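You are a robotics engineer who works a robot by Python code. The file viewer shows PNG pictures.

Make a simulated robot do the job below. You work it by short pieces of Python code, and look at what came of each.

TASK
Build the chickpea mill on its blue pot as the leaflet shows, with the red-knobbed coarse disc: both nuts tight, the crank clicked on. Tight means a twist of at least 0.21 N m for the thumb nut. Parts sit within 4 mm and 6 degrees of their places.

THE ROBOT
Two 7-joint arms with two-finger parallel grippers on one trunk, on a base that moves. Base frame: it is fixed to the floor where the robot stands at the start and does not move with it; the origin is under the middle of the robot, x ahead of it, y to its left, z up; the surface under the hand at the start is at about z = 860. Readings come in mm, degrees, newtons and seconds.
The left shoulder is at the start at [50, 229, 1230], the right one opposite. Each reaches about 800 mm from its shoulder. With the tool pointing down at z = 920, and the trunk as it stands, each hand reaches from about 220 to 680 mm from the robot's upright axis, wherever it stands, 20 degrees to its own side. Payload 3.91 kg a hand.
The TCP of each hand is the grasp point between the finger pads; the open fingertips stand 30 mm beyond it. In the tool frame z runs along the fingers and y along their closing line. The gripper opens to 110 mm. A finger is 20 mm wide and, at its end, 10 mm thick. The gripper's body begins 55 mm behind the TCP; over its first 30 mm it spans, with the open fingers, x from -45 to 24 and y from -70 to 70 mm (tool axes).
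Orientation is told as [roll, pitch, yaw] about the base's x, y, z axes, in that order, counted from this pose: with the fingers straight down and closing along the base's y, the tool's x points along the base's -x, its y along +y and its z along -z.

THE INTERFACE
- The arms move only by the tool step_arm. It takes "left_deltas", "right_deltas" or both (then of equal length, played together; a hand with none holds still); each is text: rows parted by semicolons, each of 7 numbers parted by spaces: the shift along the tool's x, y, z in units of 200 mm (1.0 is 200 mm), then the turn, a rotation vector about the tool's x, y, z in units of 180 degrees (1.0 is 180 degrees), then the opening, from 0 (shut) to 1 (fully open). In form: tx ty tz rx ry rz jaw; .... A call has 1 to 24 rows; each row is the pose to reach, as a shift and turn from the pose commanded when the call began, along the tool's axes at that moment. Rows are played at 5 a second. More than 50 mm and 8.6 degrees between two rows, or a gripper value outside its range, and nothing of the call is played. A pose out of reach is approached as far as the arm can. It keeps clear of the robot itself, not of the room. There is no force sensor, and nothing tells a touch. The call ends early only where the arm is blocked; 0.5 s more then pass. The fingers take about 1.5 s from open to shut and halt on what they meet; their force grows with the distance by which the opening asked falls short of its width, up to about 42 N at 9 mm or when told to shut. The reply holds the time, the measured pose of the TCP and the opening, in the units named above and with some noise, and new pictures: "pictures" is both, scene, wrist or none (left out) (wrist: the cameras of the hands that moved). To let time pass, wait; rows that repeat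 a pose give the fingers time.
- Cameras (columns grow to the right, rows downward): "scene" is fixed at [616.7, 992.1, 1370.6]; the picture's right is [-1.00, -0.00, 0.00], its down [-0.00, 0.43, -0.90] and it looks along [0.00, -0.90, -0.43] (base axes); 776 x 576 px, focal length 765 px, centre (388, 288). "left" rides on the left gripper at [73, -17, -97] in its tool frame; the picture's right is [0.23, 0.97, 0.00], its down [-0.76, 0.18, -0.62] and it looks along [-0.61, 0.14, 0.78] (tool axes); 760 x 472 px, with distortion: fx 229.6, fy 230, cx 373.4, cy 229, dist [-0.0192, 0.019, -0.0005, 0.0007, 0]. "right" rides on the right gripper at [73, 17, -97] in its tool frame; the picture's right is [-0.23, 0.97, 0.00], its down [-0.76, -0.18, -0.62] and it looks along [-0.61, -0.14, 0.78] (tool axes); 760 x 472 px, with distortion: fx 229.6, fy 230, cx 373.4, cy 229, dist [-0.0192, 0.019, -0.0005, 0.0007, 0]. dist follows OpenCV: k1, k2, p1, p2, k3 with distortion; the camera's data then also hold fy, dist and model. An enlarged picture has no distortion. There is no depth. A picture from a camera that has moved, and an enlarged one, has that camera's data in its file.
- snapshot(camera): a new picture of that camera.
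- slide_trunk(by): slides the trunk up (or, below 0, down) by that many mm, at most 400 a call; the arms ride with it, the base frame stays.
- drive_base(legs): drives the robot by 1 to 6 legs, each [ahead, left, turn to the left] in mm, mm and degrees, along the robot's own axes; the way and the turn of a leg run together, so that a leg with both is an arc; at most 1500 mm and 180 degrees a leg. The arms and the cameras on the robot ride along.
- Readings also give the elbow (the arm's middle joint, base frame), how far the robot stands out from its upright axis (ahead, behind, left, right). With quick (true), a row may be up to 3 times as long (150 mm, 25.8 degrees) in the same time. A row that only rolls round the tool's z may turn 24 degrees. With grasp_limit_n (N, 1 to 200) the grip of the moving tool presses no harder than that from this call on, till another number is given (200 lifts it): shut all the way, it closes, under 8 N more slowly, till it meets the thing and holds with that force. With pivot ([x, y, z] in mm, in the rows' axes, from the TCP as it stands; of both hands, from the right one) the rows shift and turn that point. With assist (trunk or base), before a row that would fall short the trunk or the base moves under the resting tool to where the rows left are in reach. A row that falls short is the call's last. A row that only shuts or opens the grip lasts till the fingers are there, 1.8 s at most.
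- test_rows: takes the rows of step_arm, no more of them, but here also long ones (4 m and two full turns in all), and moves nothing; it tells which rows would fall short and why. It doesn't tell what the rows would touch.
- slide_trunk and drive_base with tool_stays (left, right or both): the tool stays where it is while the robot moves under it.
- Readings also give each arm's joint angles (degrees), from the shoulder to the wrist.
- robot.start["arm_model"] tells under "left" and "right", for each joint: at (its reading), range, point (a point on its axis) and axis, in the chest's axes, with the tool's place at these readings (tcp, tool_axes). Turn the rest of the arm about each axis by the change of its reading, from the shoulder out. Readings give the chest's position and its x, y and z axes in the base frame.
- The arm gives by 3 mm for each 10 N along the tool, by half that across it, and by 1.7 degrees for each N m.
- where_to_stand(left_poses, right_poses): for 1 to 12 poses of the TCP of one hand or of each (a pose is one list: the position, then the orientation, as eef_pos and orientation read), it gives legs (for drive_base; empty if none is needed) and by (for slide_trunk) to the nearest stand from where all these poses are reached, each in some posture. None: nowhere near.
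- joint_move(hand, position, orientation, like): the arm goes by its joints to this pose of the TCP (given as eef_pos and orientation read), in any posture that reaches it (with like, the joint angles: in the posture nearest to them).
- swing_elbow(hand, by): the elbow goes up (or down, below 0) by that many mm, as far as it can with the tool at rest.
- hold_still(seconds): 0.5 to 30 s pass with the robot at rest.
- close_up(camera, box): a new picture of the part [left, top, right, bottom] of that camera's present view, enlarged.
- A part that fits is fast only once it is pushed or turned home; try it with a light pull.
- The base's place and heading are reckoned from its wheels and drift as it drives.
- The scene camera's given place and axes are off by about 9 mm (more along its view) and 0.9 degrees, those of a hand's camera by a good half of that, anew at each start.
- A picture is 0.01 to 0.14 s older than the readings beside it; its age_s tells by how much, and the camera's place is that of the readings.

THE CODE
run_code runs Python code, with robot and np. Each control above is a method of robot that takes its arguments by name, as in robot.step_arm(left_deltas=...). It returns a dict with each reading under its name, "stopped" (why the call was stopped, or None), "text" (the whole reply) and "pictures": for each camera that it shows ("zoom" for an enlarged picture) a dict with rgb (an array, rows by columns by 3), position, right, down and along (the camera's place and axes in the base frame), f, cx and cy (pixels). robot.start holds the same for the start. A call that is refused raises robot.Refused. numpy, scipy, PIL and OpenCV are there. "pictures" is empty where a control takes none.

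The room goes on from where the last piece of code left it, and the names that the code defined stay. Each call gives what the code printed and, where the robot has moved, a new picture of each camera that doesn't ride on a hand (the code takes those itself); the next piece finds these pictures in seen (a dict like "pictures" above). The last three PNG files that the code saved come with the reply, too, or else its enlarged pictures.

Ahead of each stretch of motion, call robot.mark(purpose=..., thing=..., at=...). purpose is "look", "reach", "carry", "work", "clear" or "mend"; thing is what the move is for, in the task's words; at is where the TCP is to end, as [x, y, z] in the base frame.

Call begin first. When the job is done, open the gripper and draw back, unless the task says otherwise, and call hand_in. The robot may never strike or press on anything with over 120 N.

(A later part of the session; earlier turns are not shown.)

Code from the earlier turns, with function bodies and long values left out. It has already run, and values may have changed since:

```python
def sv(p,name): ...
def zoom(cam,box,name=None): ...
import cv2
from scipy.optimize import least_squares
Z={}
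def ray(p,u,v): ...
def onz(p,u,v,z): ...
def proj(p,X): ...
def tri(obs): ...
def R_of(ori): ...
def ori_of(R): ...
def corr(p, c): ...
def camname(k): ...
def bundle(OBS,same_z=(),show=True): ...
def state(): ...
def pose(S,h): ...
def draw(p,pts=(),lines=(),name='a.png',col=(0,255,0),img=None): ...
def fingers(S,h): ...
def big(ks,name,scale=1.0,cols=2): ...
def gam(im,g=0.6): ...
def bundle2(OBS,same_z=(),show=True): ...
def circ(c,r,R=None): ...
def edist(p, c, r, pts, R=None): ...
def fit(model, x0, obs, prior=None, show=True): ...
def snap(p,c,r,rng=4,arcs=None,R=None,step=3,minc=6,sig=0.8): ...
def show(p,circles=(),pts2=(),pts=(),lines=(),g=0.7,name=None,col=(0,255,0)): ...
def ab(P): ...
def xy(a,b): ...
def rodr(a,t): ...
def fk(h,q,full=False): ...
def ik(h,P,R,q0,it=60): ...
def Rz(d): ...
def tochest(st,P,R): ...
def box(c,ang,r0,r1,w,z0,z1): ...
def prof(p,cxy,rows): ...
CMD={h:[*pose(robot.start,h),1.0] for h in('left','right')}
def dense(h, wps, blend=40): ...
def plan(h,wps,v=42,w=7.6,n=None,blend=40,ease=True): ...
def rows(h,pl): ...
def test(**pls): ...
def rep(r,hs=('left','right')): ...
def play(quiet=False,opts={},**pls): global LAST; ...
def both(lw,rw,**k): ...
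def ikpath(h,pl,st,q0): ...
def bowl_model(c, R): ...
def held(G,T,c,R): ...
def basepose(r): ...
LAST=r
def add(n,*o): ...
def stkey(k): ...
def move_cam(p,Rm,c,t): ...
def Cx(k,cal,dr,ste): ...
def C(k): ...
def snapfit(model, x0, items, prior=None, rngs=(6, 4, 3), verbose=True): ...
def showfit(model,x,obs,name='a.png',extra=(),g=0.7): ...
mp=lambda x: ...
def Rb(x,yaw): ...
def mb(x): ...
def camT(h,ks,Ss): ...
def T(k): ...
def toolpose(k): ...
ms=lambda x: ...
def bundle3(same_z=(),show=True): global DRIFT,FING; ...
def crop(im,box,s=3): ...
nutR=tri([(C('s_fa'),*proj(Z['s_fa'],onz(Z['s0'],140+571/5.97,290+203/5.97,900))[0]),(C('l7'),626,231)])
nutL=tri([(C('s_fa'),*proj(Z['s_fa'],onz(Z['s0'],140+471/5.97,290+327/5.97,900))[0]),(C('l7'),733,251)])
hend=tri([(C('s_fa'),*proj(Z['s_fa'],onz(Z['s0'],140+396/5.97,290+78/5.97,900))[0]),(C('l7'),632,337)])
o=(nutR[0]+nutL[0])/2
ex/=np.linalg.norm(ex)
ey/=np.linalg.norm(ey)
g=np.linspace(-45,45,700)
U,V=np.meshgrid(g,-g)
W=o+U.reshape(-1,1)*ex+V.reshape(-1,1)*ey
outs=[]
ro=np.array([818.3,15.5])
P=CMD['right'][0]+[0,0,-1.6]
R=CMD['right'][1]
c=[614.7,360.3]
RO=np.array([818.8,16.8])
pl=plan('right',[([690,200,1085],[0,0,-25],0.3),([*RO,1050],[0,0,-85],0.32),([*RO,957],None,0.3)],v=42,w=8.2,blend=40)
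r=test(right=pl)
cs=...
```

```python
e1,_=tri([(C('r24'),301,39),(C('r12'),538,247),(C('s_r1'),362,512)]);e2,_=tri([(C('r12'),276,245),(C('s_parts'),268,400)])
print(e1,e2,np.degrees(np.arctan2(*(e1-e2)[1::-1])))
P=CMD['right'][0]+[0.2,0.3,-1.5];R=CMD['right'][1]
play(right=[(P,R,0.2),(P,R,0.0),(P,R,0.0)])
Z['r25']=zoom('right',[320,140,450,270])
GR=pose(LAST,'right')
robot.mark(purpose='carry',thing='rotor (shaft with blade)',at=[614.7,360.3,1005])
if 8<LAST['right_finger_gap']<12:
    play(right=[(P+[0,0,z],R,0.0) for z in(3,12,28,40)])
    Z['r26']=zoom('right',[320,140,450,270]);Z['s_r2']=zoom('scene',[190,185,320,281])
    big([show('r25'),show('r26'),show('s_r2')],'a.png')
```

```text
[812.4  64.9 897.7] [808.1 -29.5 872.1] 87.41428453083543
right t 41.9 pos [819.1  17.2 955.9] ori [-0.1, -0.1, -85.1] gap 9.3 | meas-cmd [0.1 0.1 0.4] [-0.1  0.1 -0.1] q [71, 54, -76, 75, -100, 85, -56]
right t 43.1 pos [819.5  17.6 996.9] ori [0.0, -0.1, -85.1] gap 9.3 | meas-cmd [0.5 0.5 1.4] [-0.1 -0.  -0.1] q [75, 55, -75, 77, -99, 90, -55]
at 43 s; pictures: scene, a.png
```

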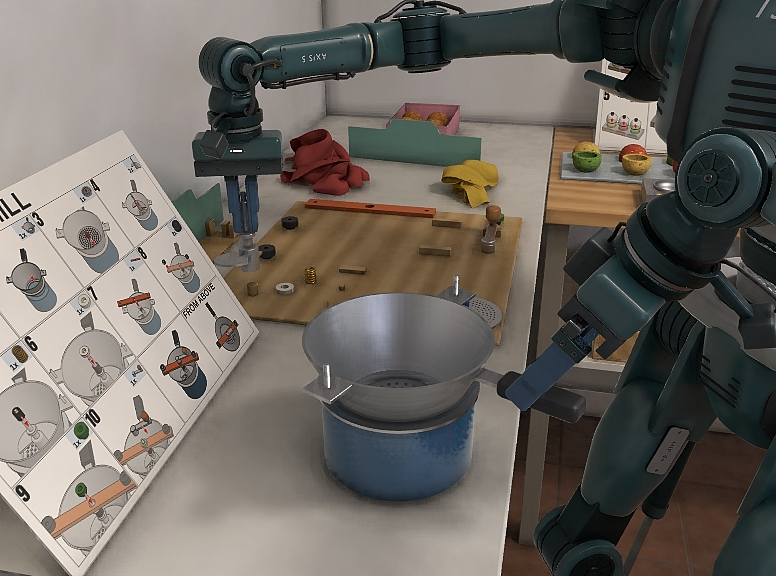

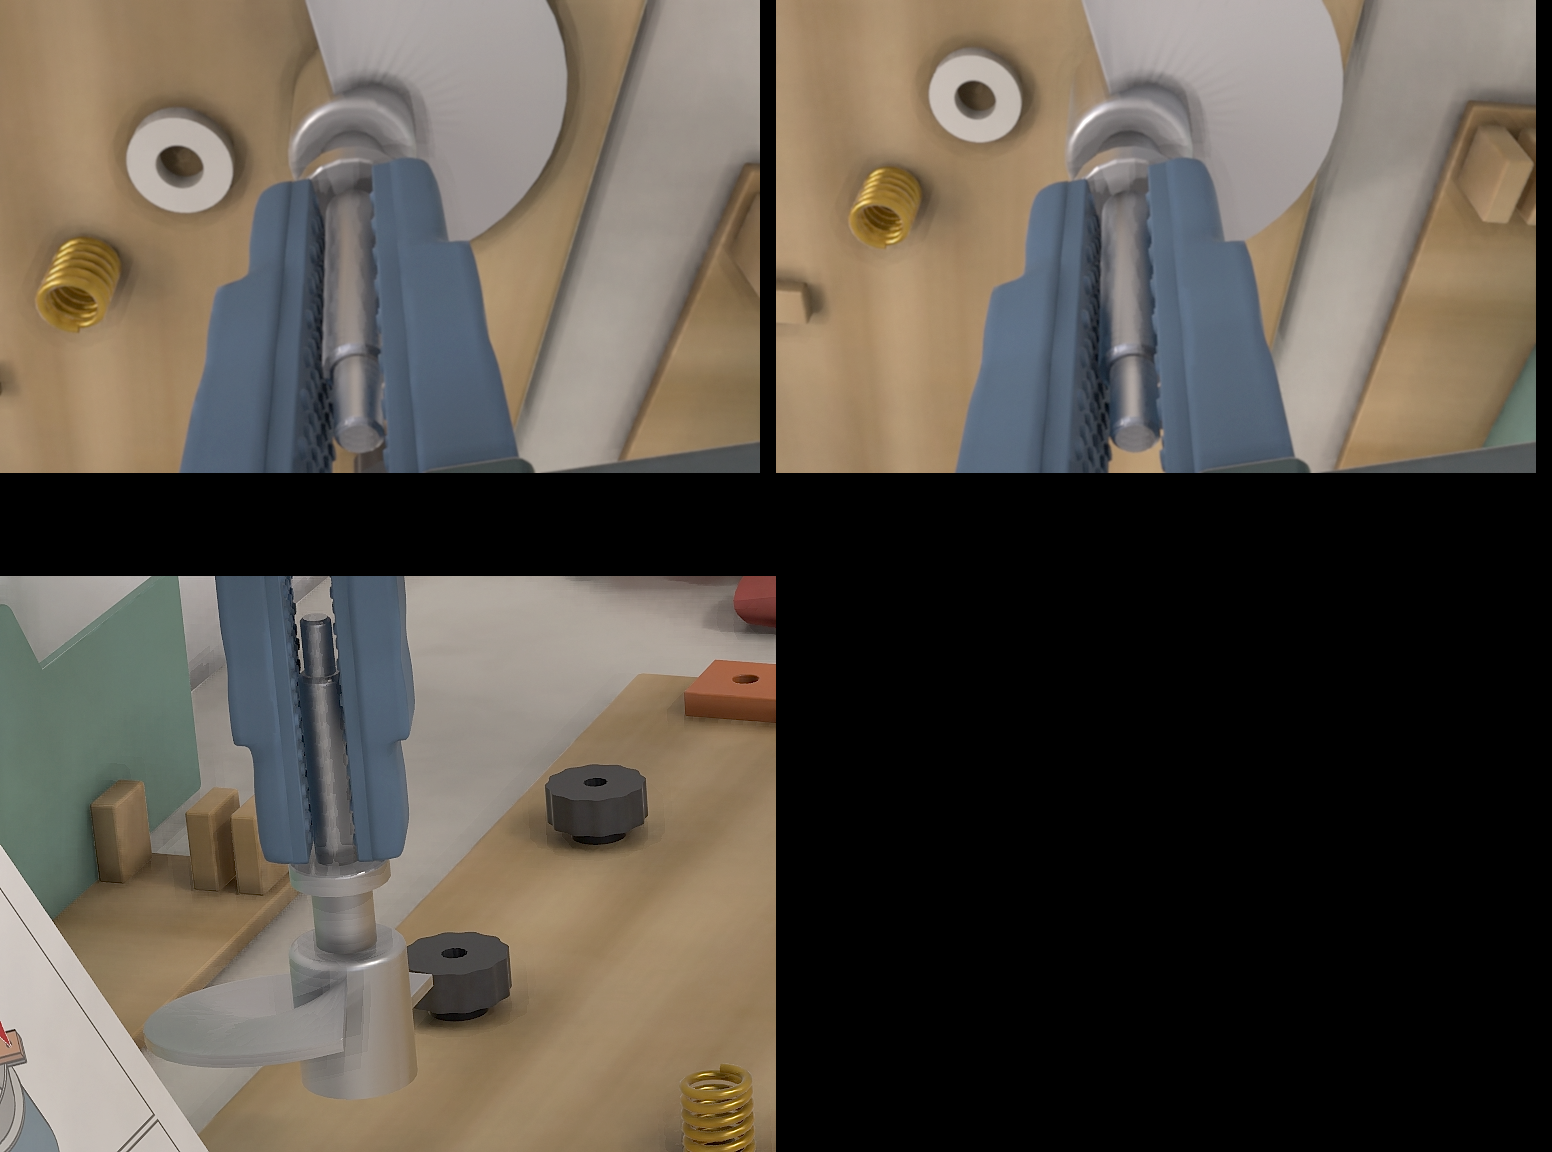

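```python
p=T('r26');print('tip',onz(p,359,437,-24.7), 'hub top',fit(lambda x:{'h':([x[0],x[1],58.5],13.4)},[0,0],[(p,'h',[(292,160),(355,95),(417,140),(310,115),(400,112)])]))
KN=onz(C('r23'),370,259,936);print('knob',KN)
pl=plan('right',[([800,40,1100],[0,0,-72],0),([700,240,1125],[0,0,10],0),([614.7,360.3,1125],[0,0,72.4],0),([614.7,360.3,1037],None,0)],v=40,w=8.2,blend=35)
print(len(pl));r=test(right=pl)
if 'every row' in r['text']:
    play(right=pl)
    Z['r27']=zoom('right',[300,100,470,270]);Z['s_r3']=zoom('scene',[330,295,460,391]);Z['l19']=zoom('left',[310,180,450,290])
    c=[614.7,360.3];P,R=toolpose('r27');print(P)
    cs=[([*c,916.2],52.3),([*c,936],6),([*c,916.2],7.5)]
    big([show(k,cs) for k in['r27','s_r3','l19']],'a.png')
```

```text
[-2.0, 0.4] rms 0.73
tip [ -1.4  -0.2 -24.7] hub top [-2.   0.4]
knob [614.5 360.4 936. ]
24
every row is in reach
right t 48.2 pos [ 616.5  360.2 1036.2] ori [0.0, 0.0, 72.1] gap 9.3 | meas-cmd [ 1.8 -0.1 -0.8] [ 0.   0.  -0.3] q [86, 14, -86, 90, -94, 93, -156]
[ 614.8  359.8 1035.5]
at 48 s; pictures: scene, a.png
```

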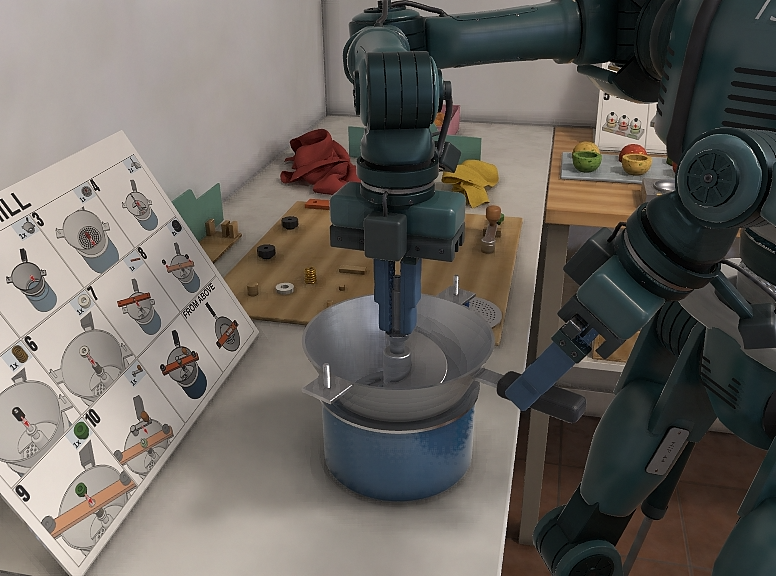

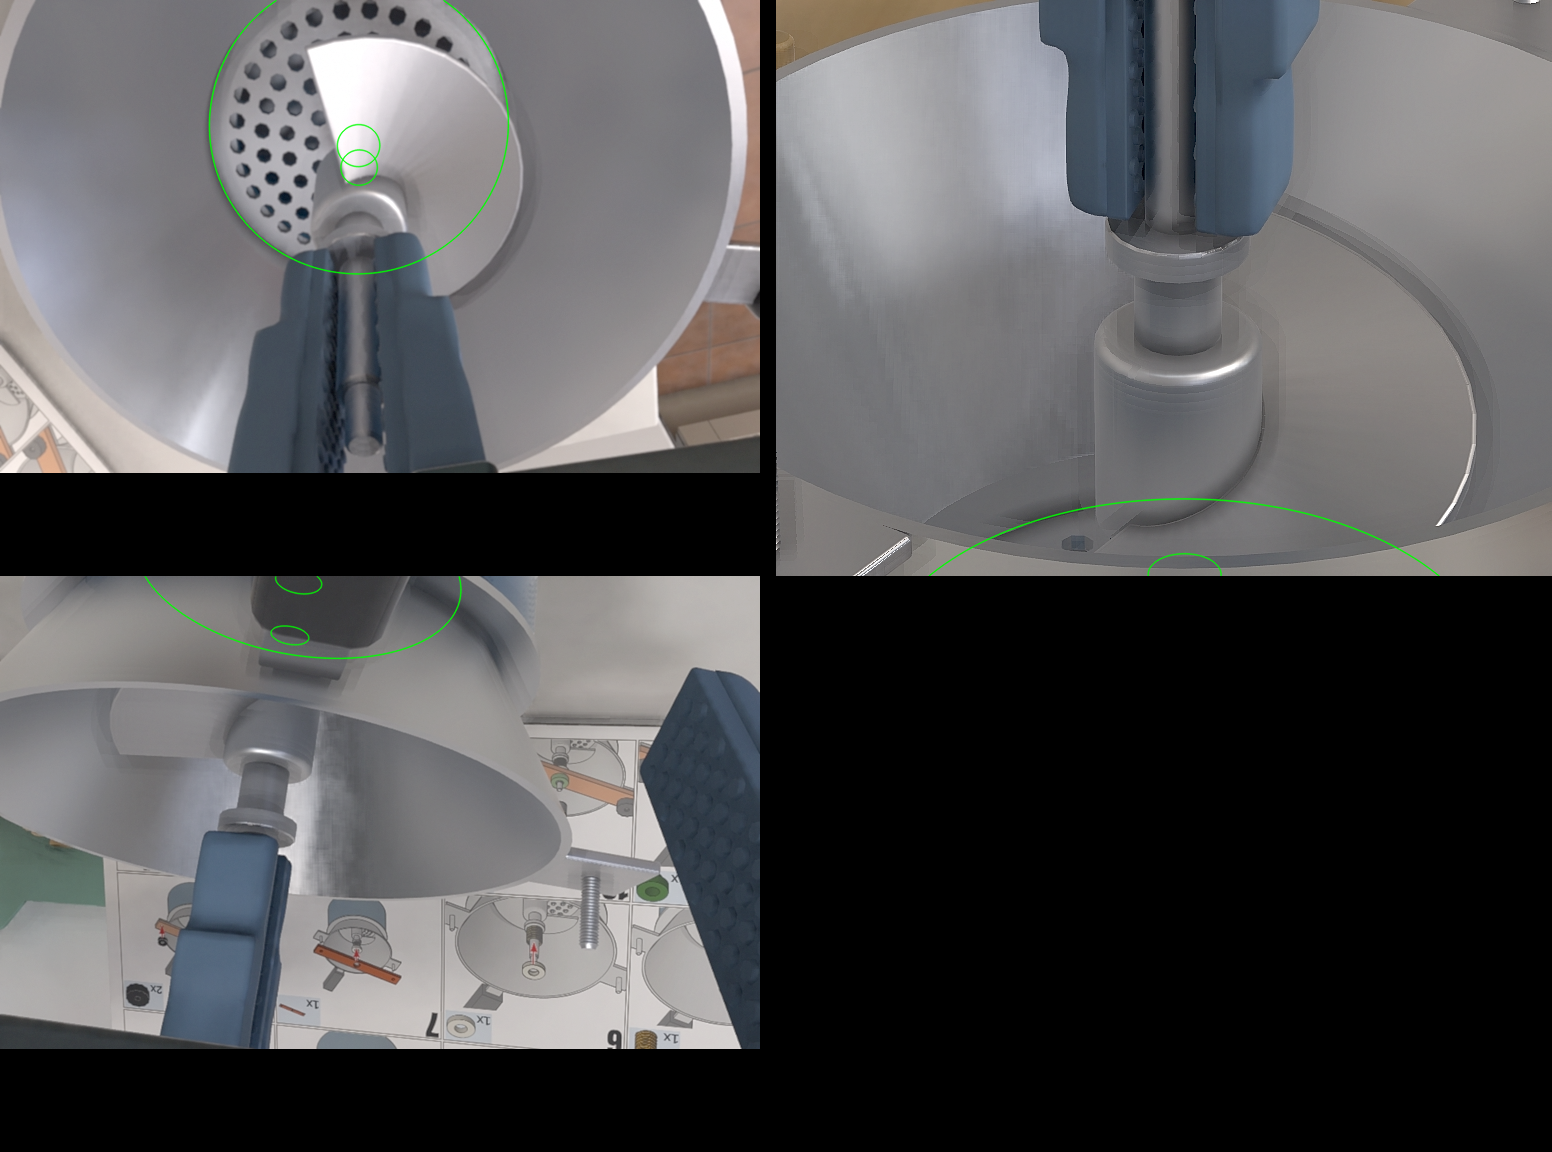

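```python
def cylres(p,c,r,pts,ax=np.array([0,0,1.])):
    out=[]
    for u,v in pts:
        o,d=ray(p,u,v);n=np.cross(d,ax);n/=np.linalg.norm(n);out.append(abs((np.array(c)-o)@n)-r)
    return out
def axis_fit(items,x0,r0):
    s=least_squares(lambda x:np.concatenate([cylres(p,[x[0],x[1],0],x[2],pts) for p,pts in items]),[*x0,r0]);return s.x,s.fun
Z['l20']=zoom('left',[330,195,400,240]);Z['s_r4']=zoom('scene',[370,325,430,385])
big([show('l20'),show('s_r4')],'a.png')
# holes of the outer ring in the right camera
def holes(p,thr=90,amin=40,amax=900):
    g=p['rgb'].mean(2).astype(np.uint8);n,lab,st,ce=cv2.connectedComponentsWithStats((g<thr).astype(np.uint8))
    return np.array([ce[i] for i in range(1,n) if amin<st[i,4]<amax and 0.6<st[i,2]/st[i,3]<1.6])
p=C('r23');H=holes(p,85);W=np.array([onz(p,*h,915) for h in H]);rr=np.hypot(*(W[:,:2]-[614.5,360.4]).T);print(np.sort(rr).round(1))
for k in['r23','r27']:
    p=C(k);H=holes(p,95 if k=='r23' else 120);W=np.array([onz(p,*h,915) for h in H])
    def rs(x):
        rr=np.hypot(*(W[:,:2]-x[:2]).T);return np.abs(rr[:,None]-x[2]*np.array([15.7,24.5,33.2,42])).min(1)
    s=least_squares(rs,[614.5,360.4,1],loss='cauchy',f_scale=0.4);print(k,len(H),np.round(s.x,2).tolist(),np.round(np.median(s.fun),2))
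P,R=toolpose('r27');print('hub by hand cam',P+R@[-1.7,0.1,89])
```

```text
[15.4 15.5 15.5 15.9 15.9 16.3 16.3 16.6 16.9 24.3 24.3 24.4 24.4 24.6 24.6 24.8 24.9 25.1 25.2 25.4 25.5 25.6 25.7 25.8 25.8 25.8 33.2 33.2 33.2
 33.2 33.3 33.3 33.5 33.5 33.6 33.7 33.8 33.9 34.  34.1 34.2 34.3 34.3 34.5 34.5 34.6 34.6 34.7 34.7 34.7 42.  42.  42.  42.  42.1 42.1 42.1 42.2
 42.2 42.4 42.4 42.5 42.5 42.7 42.7 42.8 42.9 43.  43.1 43.1 43.2 43.3 43.3 43.4 43.4 43.5 43.5 43.5 43.6 43.6]
r23 81 [615.25, 360.22, 1.02] 0.08
r27 24 [614.99, 359.75, 1.01] 0.05
hub by hand cam [615.5 361.4 946.5]
at 48 s; pictures: a.png
```

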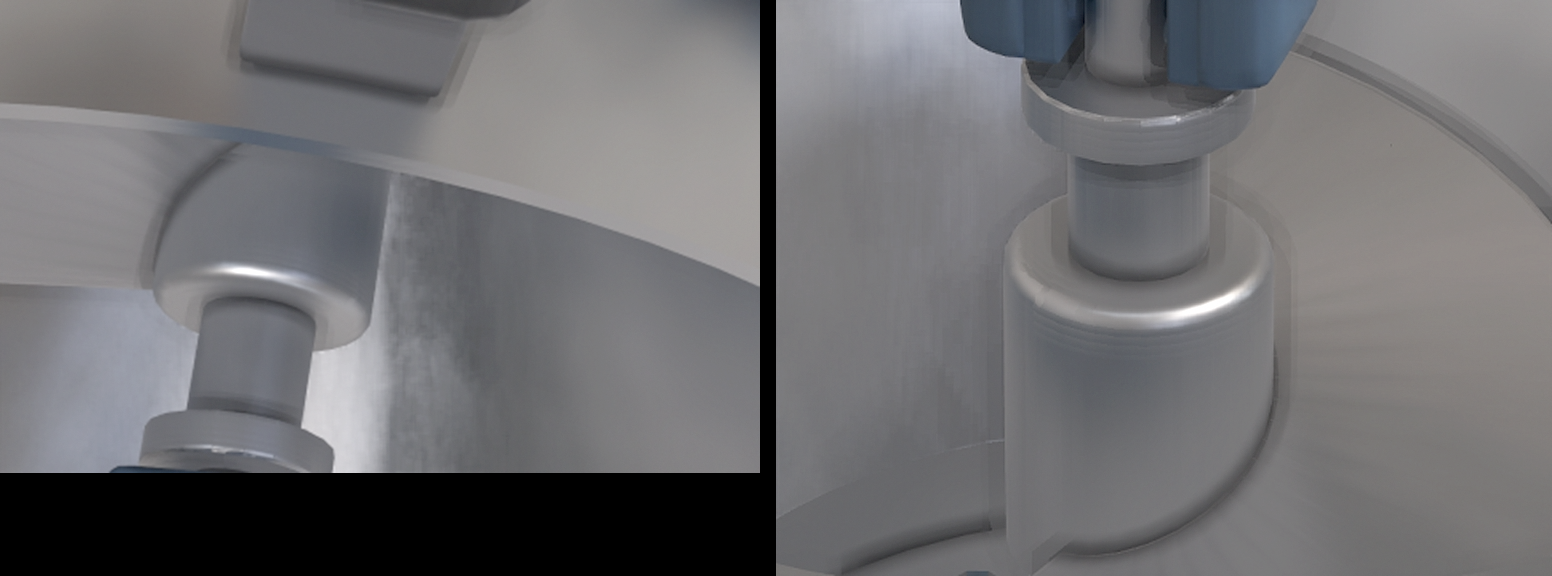

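```python
print(axis_fit([(C('l20'),[(194,370),(309,375)]),(C('s_r4'),[(293,205),(434,205)])],[615,361],7.2))
print(axis_fit([(C('l20'),[(155,280),(380,260)]),(C('s_r4'),[(228,330),(497,320)])],[615,361],13.4))
# bowl's axis by the same two cameras
mr=lambda x:{'rim':(x[:3],x[3])}
Z['l21']=zoom('left',[265,170,445,282]);Z['s_b9']=zoom('scene',[295,270,505,426])
x,obs=snapfit(mr,[614.7,360.6,999,90.3],[('l21','rim',[(-110,80)]),('s_b9','rim',[(170,250),(310,30)])],rngs=(3,2))
showfit(mr,x,obs)
```

```text
(array([615.6, 359.5,   7. ]), array([-0., -0.,  0.,  0.]))
(array([615.7, 359.4,  13.5]), array([ 0.,  0., -0., -0.]))
[615.0, 359.3, 998.4, 90.9] rms 0.66
at 48 s; pictures: a.png
```

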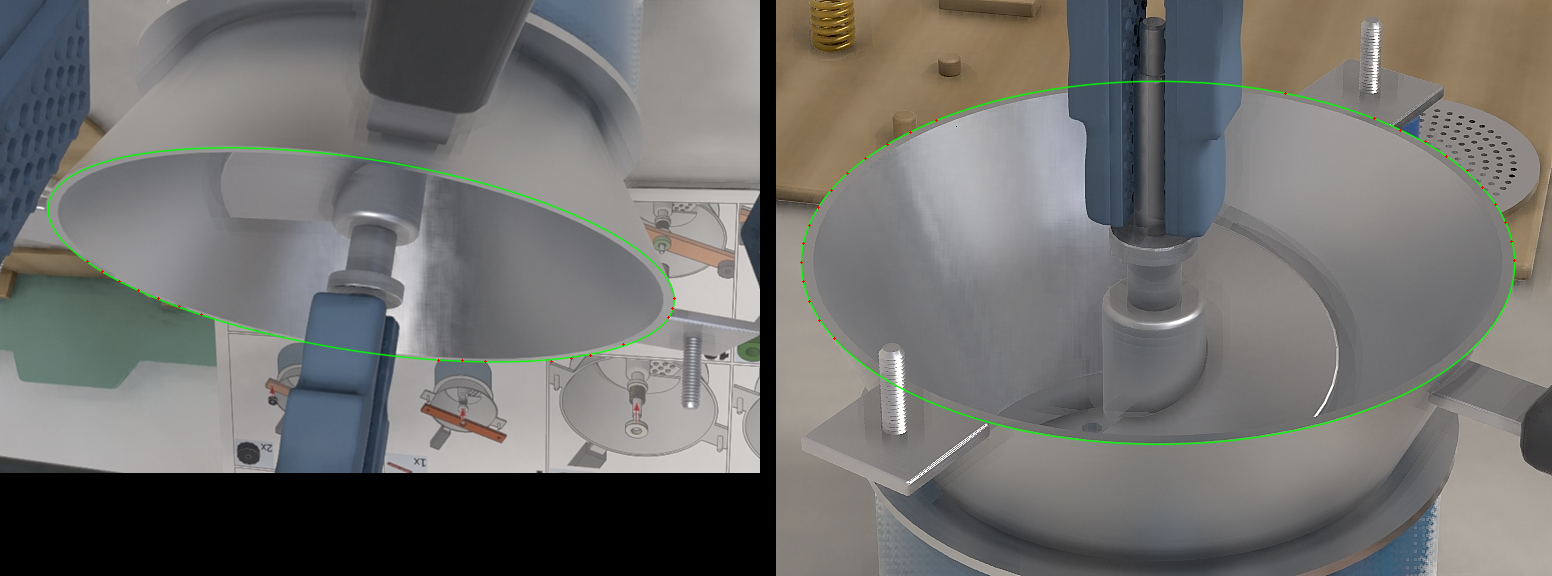

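```python
P=CMD['right'][0]+[-0.6,-0.8,0];R=CMD['right'][1]
play(right=[(np.array([P[0],P[1],z]),R,0.0) for z in(1032,1027,1023,1018,1012,1008,1005.5)])
Z['s_r5']=zoom('scene',[345,290,455,400]);Z['r28']=zoom('right',[320,140,450,270])
c=[615,359.4]
cs=[([*c,916+31],13.4),([*c,916+54.5],11.4),([*c,916+113],3.6)]
big([show('s_r5',cs),show('r28')],'a.png')
```

```text
right t 50.0 pos [ 614.3  360.2 1004.6] ori [-0.1, 0.0, 72.6] gap 9.3 | meas-cmd [ 0.2  0.7 -0.9] [-0.  -0.1  0.2] q [83, 14, -88, 90, -97, 90, -157]
at 50 s; pictures: scene, a.png
```

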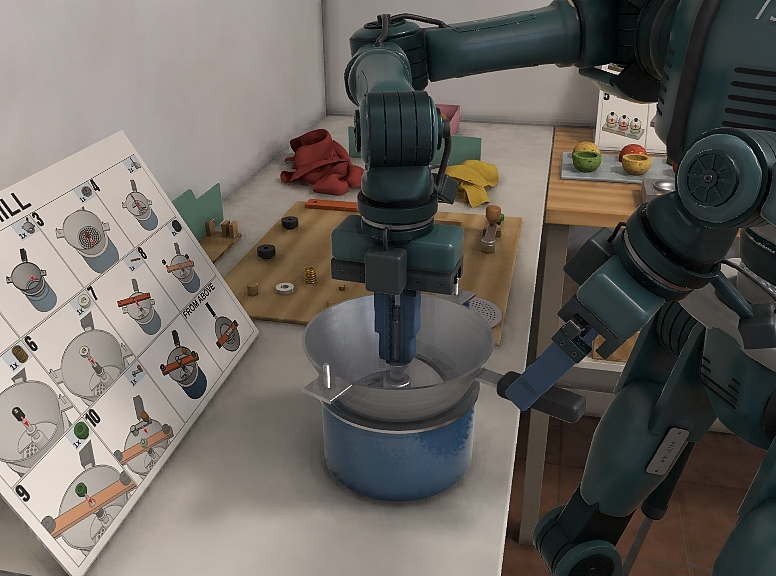

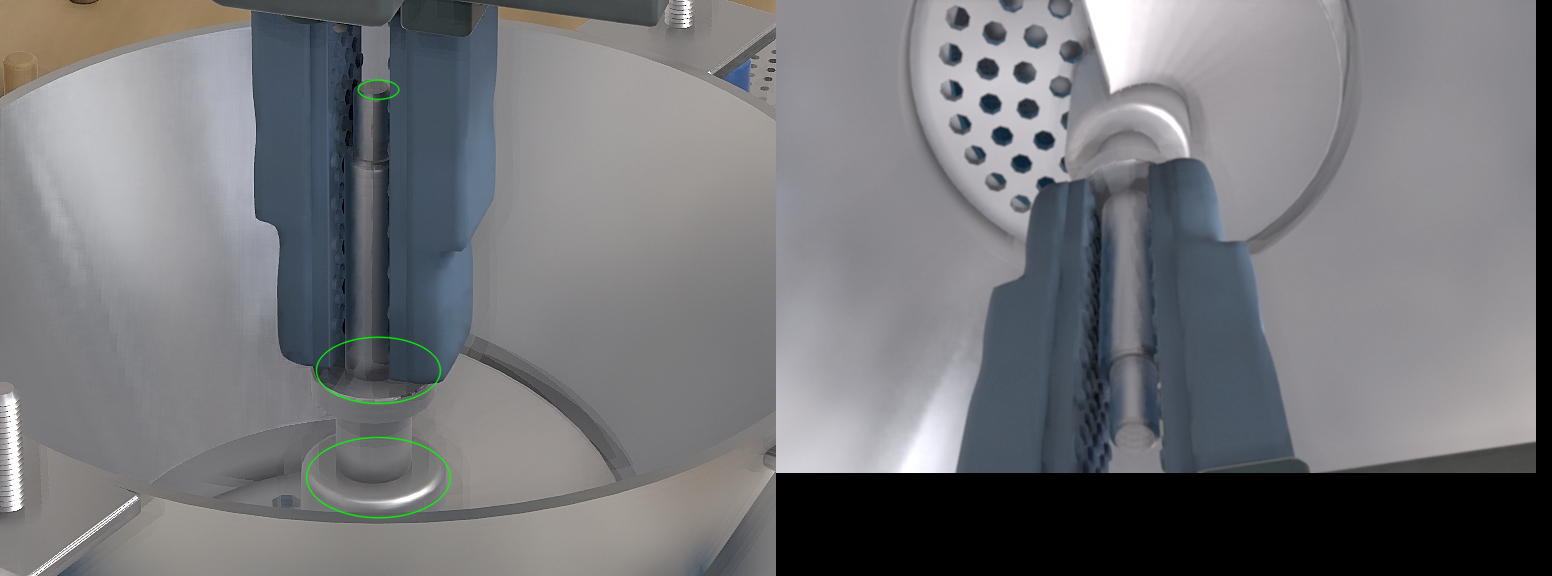

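```python
SP,e=tri([(C('r12'),247,104),(C('r25'),71,299),(C('r26'),102,222),(C('s_parts'),538,355)]);print(SP,e)
WA,e=tri([(C('r12'),350,152),(C('r25'),178,165),(C('r26'),198,98),(C('s_parts'),387,459),(C('r24'),230,208)]);print(WA,e)
P=CMD['right'][0]+[0,0,-0.6];R=CMD['right'][1]
robot.mark(purpose='clear',thing='rotor (shaft with blade)',at=[P[0],P[1],1080])
play(right=[(P,R,0.0),(P,R,0.24)],quiet=True)
play(right=plan('right',[([P[0],P[1],1080],None,0.3)],v=38),quiet=True)
Z['r29']=zoom('right',[300,90,470,250]);Z['s_r6']=zoom('scene',[345,290,455,400]);Z['l22']=zoom('left',[320,190,420,280])
pl=plan('right',[([680,170,1060],[0,0,45],0.3),([SP[0],SP[1],975],[0,0,10],0.3),([SP[0],SP[1],903],None,0.3)],v=42,w=8.2,blend=40)
r=test(right=pl)
if 'every row' in r['text']:
    robot.mark(purpose='reach',thing='spring',at=[SP[0],SP[1],902])
    play(right=pl)
    Z['r30']=zoom('right',[315,150,445,250]);Z['s_sp']=zoom('scene',[270,235,350,295])
    cs=[([SP[0],SP[1],867.5],9.2),([SP[0],SP[1],SP[2]],9.2)]
    big([show(k,cs,lines=fingers(LAST,'right')) for k in['r30','s_sp']],'a.png')
    big([show('r29'),show('s_r6'),show('l22')],'b.png')
```

```text
[739.7 -21.7 887.7] [0.3 1.2 1.2 0.1]
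[773.9   6.4 873.7] [0.2 0.7 1.  0.2 1.3]
every row is in reach
right t 55.0 pos [740.6 -20.9 902.8] ori [0.2, 0.3, 10.0] gap 32.4 | meas-cmd [ 0.9  0.8 -0.2] [ 0.1  0.3 -0. ] q [69, 68, -89, 93, -99, 72, -144]
at 55 s; pictures: scene, a.png, b.png
```

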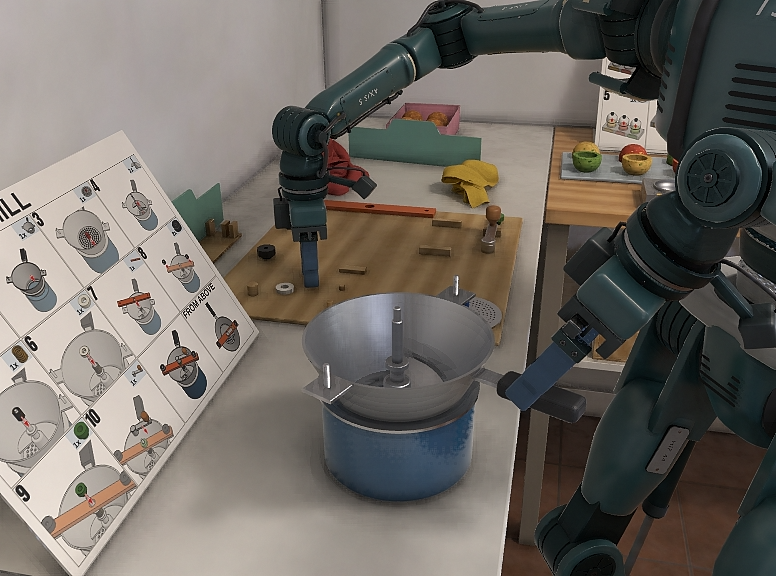

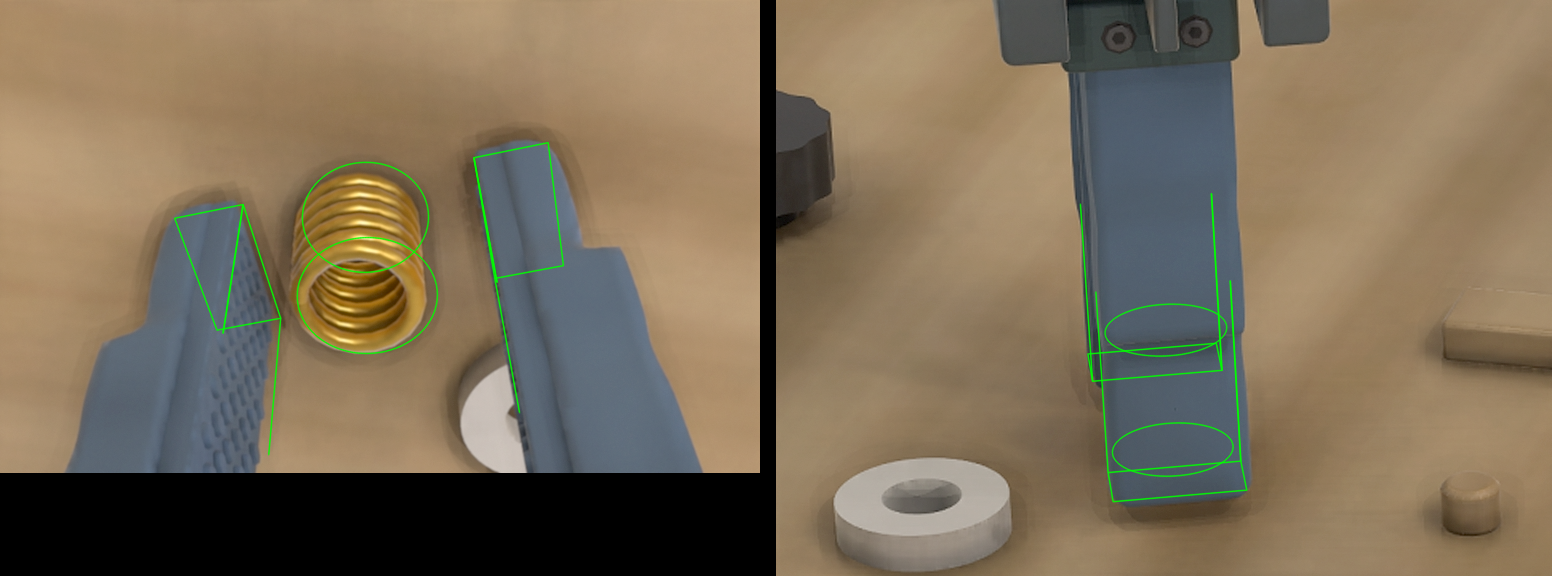

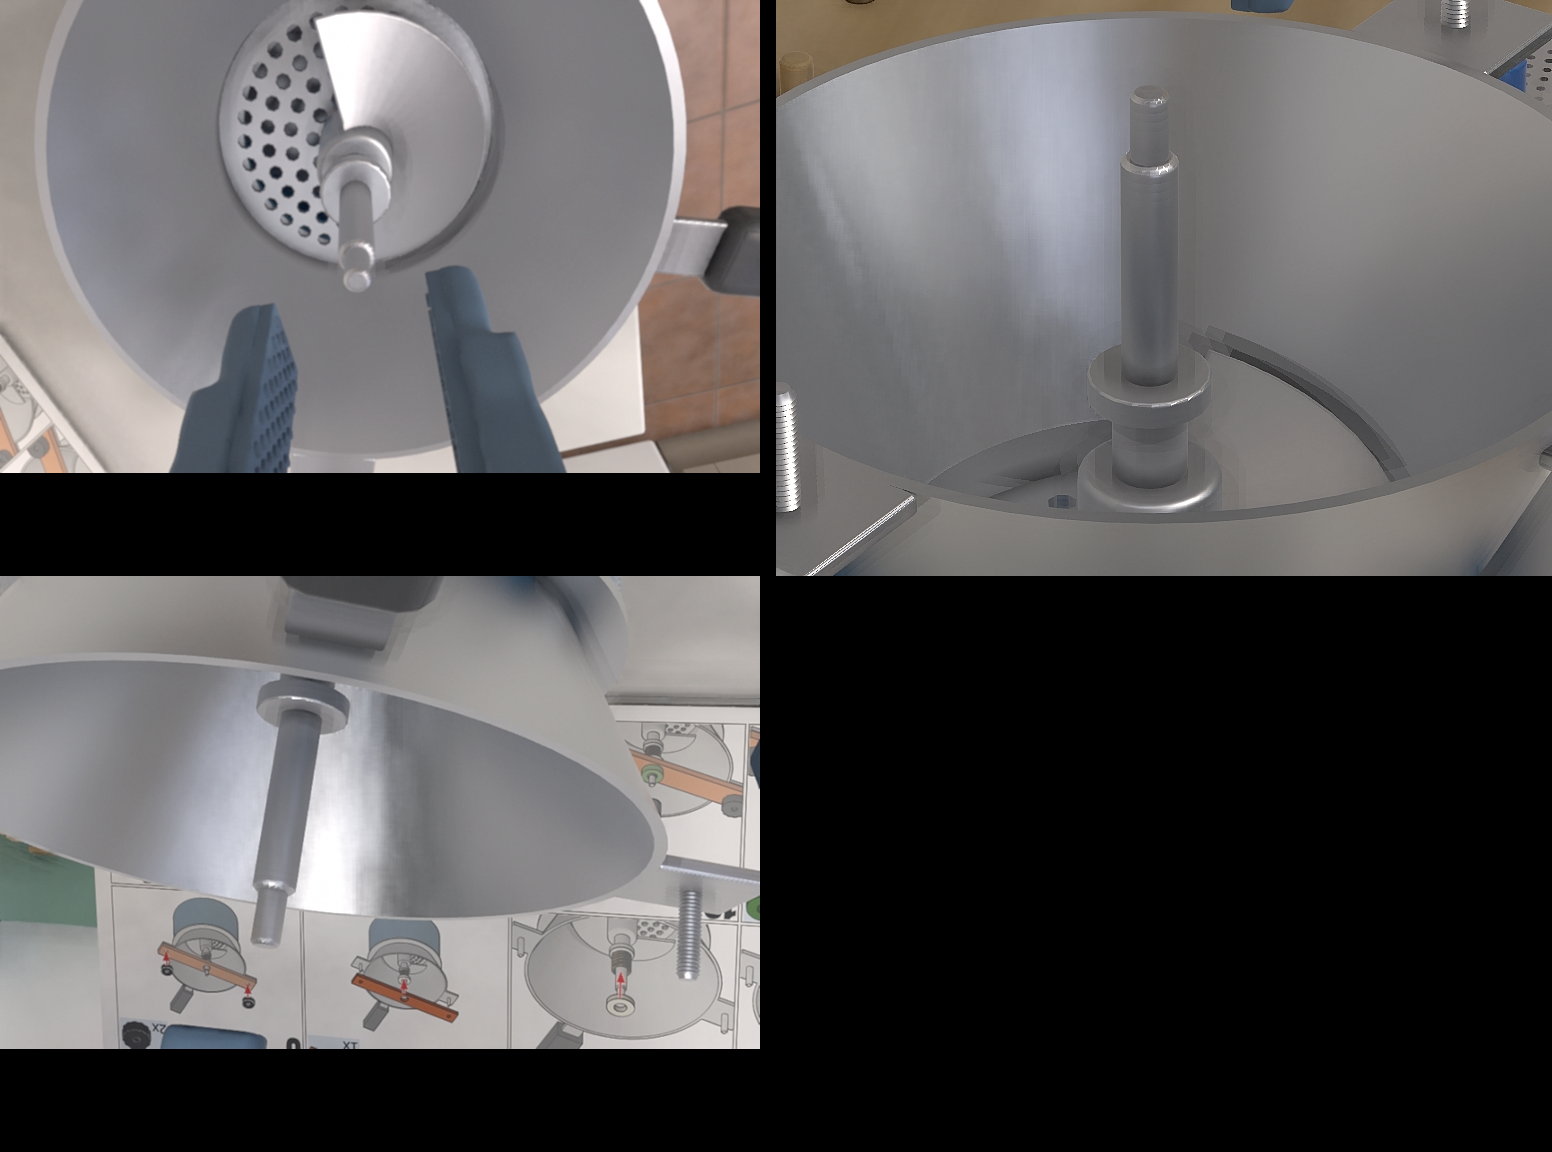

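```python
TIP,e=tri([(C('r29'),357,281),(C('s_r6'),373,92),(C('l22'),265,368)]);print('tip',TIP,e)
p=T('r30');x=onz(p,358,299,902.8-887.5);print('spring top in tool',x)
d=CMD['right'][1]@[x[0],x[1],0];print(d)
P=CMD['right'][0]+d+[0,0,-1];R=CMD['right'][1]
play(right=[(P,R,0.24),(P,R,0.0),(P,R,0.0)])
Z['r31']=zoom('right',[335,165,425,240])
robot.mark(purpose='carry',thing='spring',at=[TIP[0],TIP[1],1006])
if 14<LAST['right_finger_gap']<20:
    play(right=[(P+[0,0,z],R,0.0) for z in(3,12,28,40)])
    Z['r32']=zoom('right',[335,165,425,240]);Z['s_sp2']=zoom('scene',[270,225,350,295])
    big([show('r31'),show('r32'),show('s_sp2')],'a.png')
```

```text
tip [ 615.2  359.5 1028. ] [0.8 0.8 0.2]
spring top in tool [-0.5 -1.8 15.3]
[ 0.8 -1.7  0. ]
right t 55.9 pos [740.7 -22.  901.2] ori [0.2, 0.2, 10.0] gap 16.9 | meas-cmd [ 0.2  1.3 -0.8] [ 0.2  0.2 -0. ] q [69, 68, -89, 93, -99, 72, -144]
right t 57.1 pos [740.  -22.7 942.7] ori [0.2, 0.2, 10.0] gap 16.9 | meas-cmd [-0.5  0.6  0.7] [ 0.2  0.2 -0. ] q [72, 70, -86, 96, -98, 78, -144]
at 57 s; pictures: scene, a.png
```

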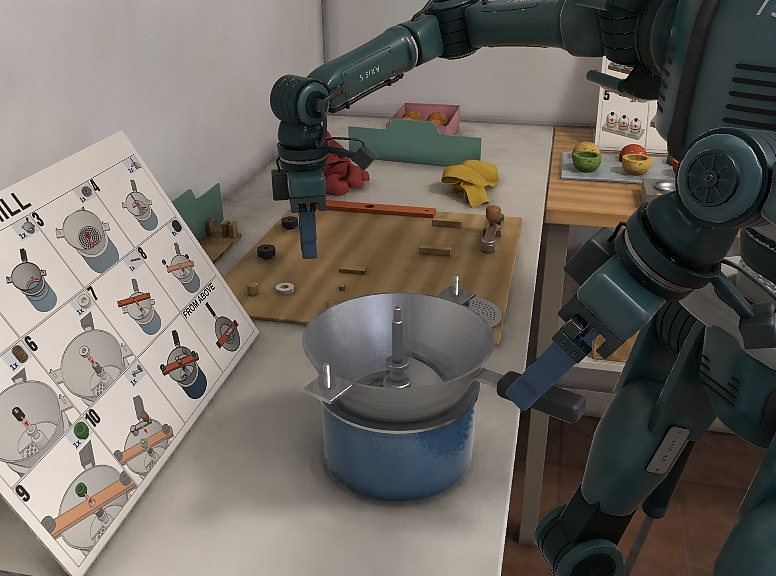

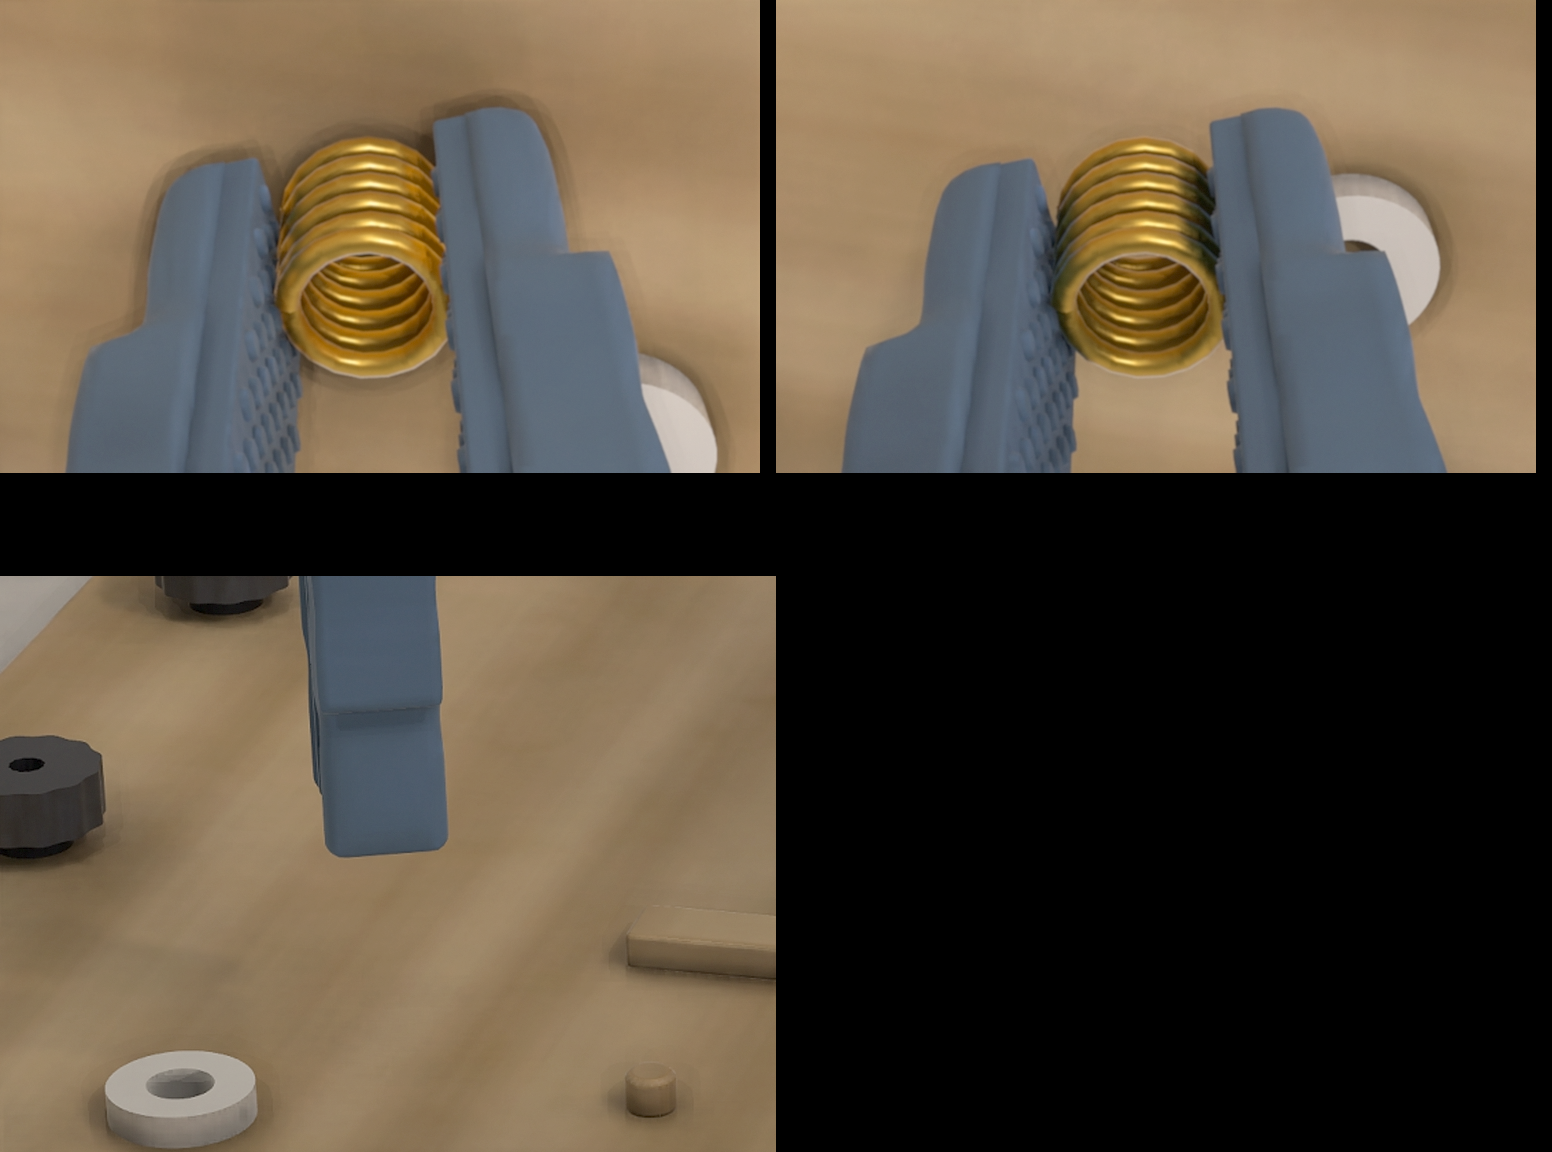

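```python
p=T('r32');xs=onz(p,365,305,14.8);print(xs)
off=CMD['right'][1]@[xs[0],xs[1],0];tg=TIP[:2]-off[:2]
pl=plan('right',[([735,0,1010],None,0),([665,230,1095],None,0),([*tg,1097],None,0),([*tg,1078],None,0)],v=42,blend=40)
r=test(right=pl)
if 'every row' in r['text']:
    play(right=pl)
    Z['r33']=zoom('right',[335,150,425,235]);Z['s_sp3']=zoom('scene',[355,265,445,340]);Z['l23']=zoom('left',[320,230,410,290])
    P,R=toolpose('r33');print(P)
    cs=[(TIP,3.6),(TIP-[0,0,14],5.2)];c2=[(P+R@[xs[0],xs[1],35.5],8.8)]
    big([show(k,cs+c2,lines=fingers(LAST,'right') if k[0]!='r' else []) for k in['r33','s_sp3','l23']],'a.png')
```

```text
[-0.6 -0.3 14.8]
every row is in reach
right t 60.2 pos [ 614.   359.2 1076.2] ori [0.2, 0.2, 10.0] gap 16.9 | meas-cmd [-0.5 -0.6 -1.8] [ 0.2  0.2 -0. ] q [89, 13, -83, 89, -90, 97, -94]
[ 615.1  360.5 1078.3]
at 60 s; pictures: scene, a.png
```

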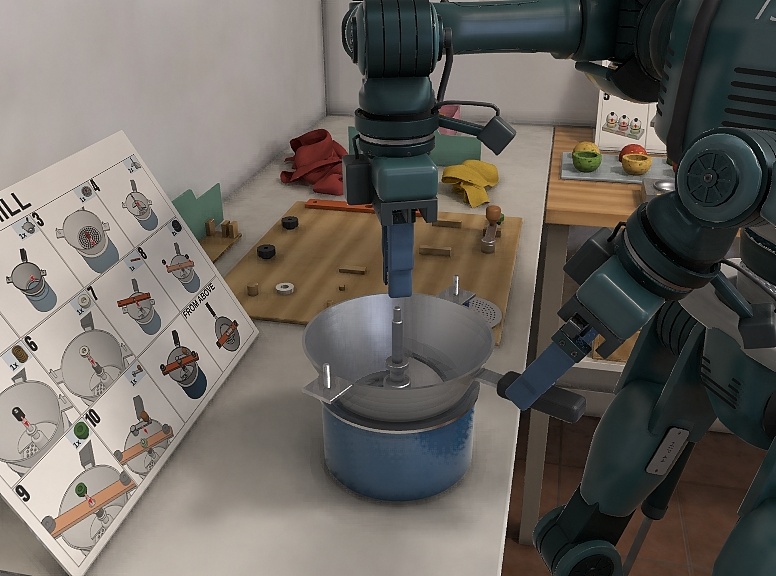

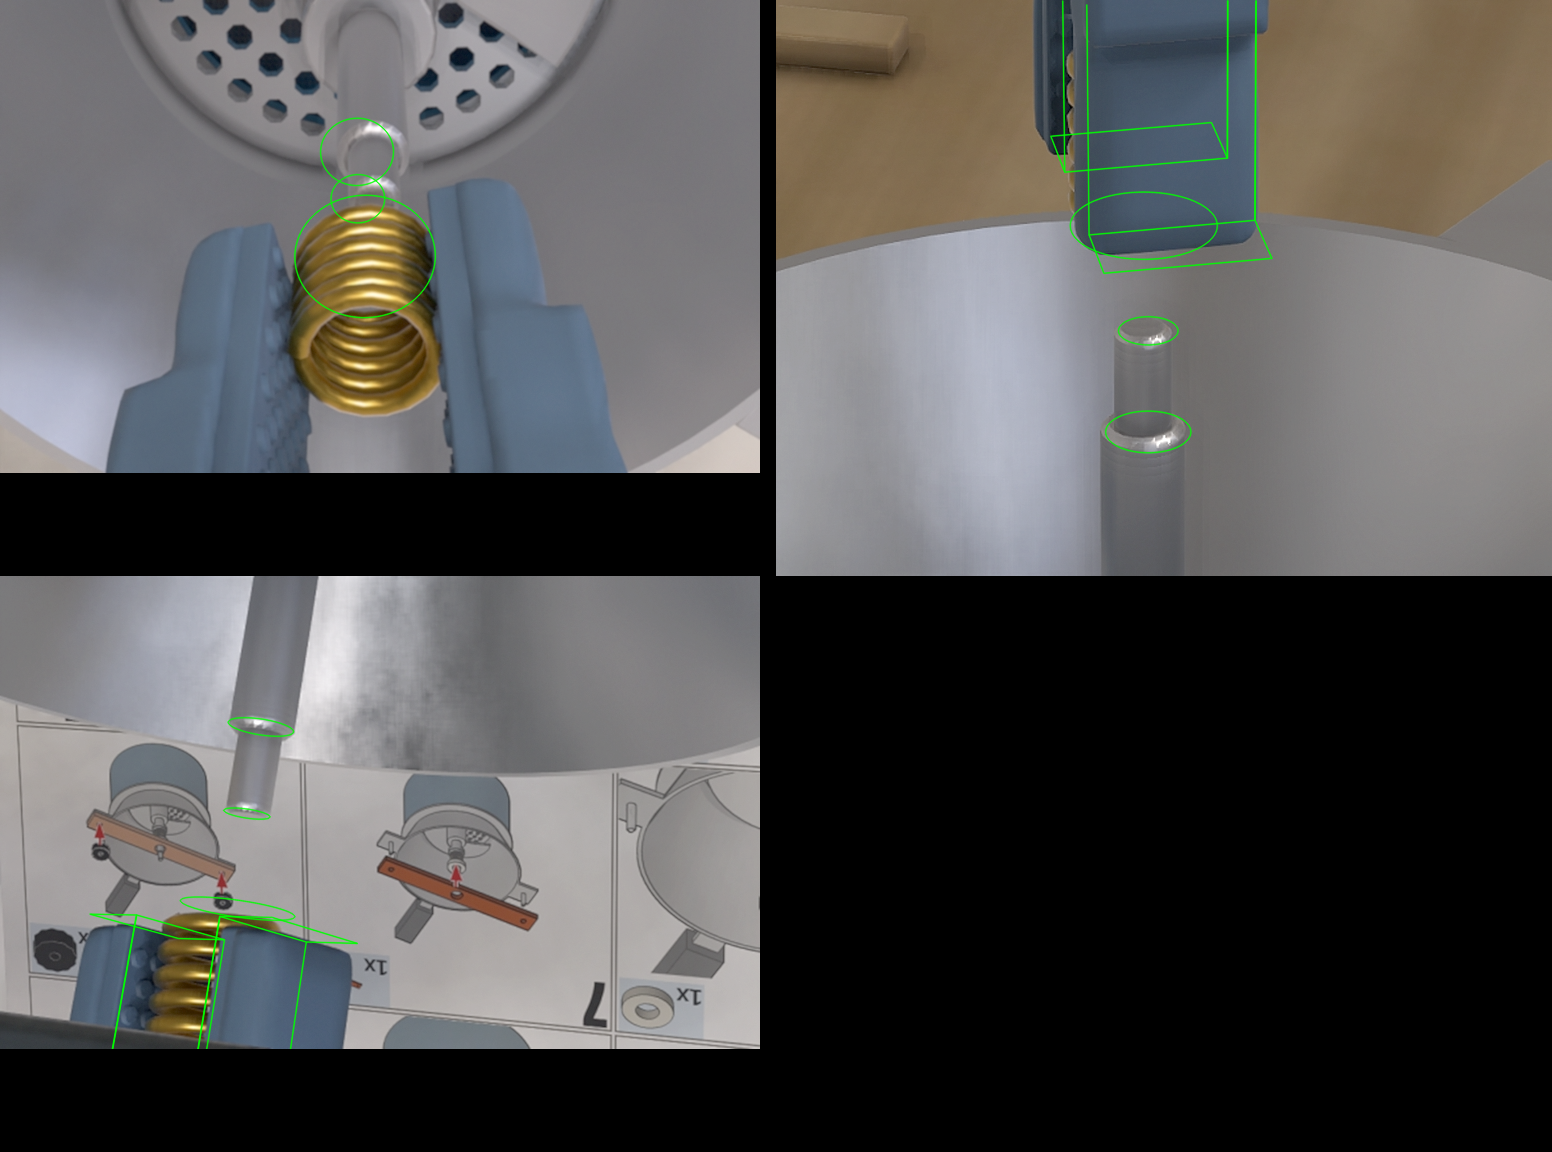

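```python
P=CMD['right'][0]+[-0.7,1.6,0];R=CMD['right'][1]
play(right=[(np.array([P[0],P[1],z]),R,0.0) for z in(1071,1063,1056,1050,1045,1040)])
Z['r34']=zoom('right',[335,150,425,235]);Z['s_sp4']=zoom('scene',[355,300,445,375]);Z['l24']=zoom('left',[320,205,410,275])
big([show(k) for k in['r34','s_sp4','l24']],'a.png')
```

```text
right t 61.7 pos [ 614.6  360.2 1039.7] ori [0.1, 0.3, 10.0] gap 16.9 | meas-cmd [ 0.8 -1.2 -0.3] [ 0.   0.3 -0. ] q [86, 13, -86, 90, -94, 93, -94]
at 62 s; pictures: scene, a.png
```

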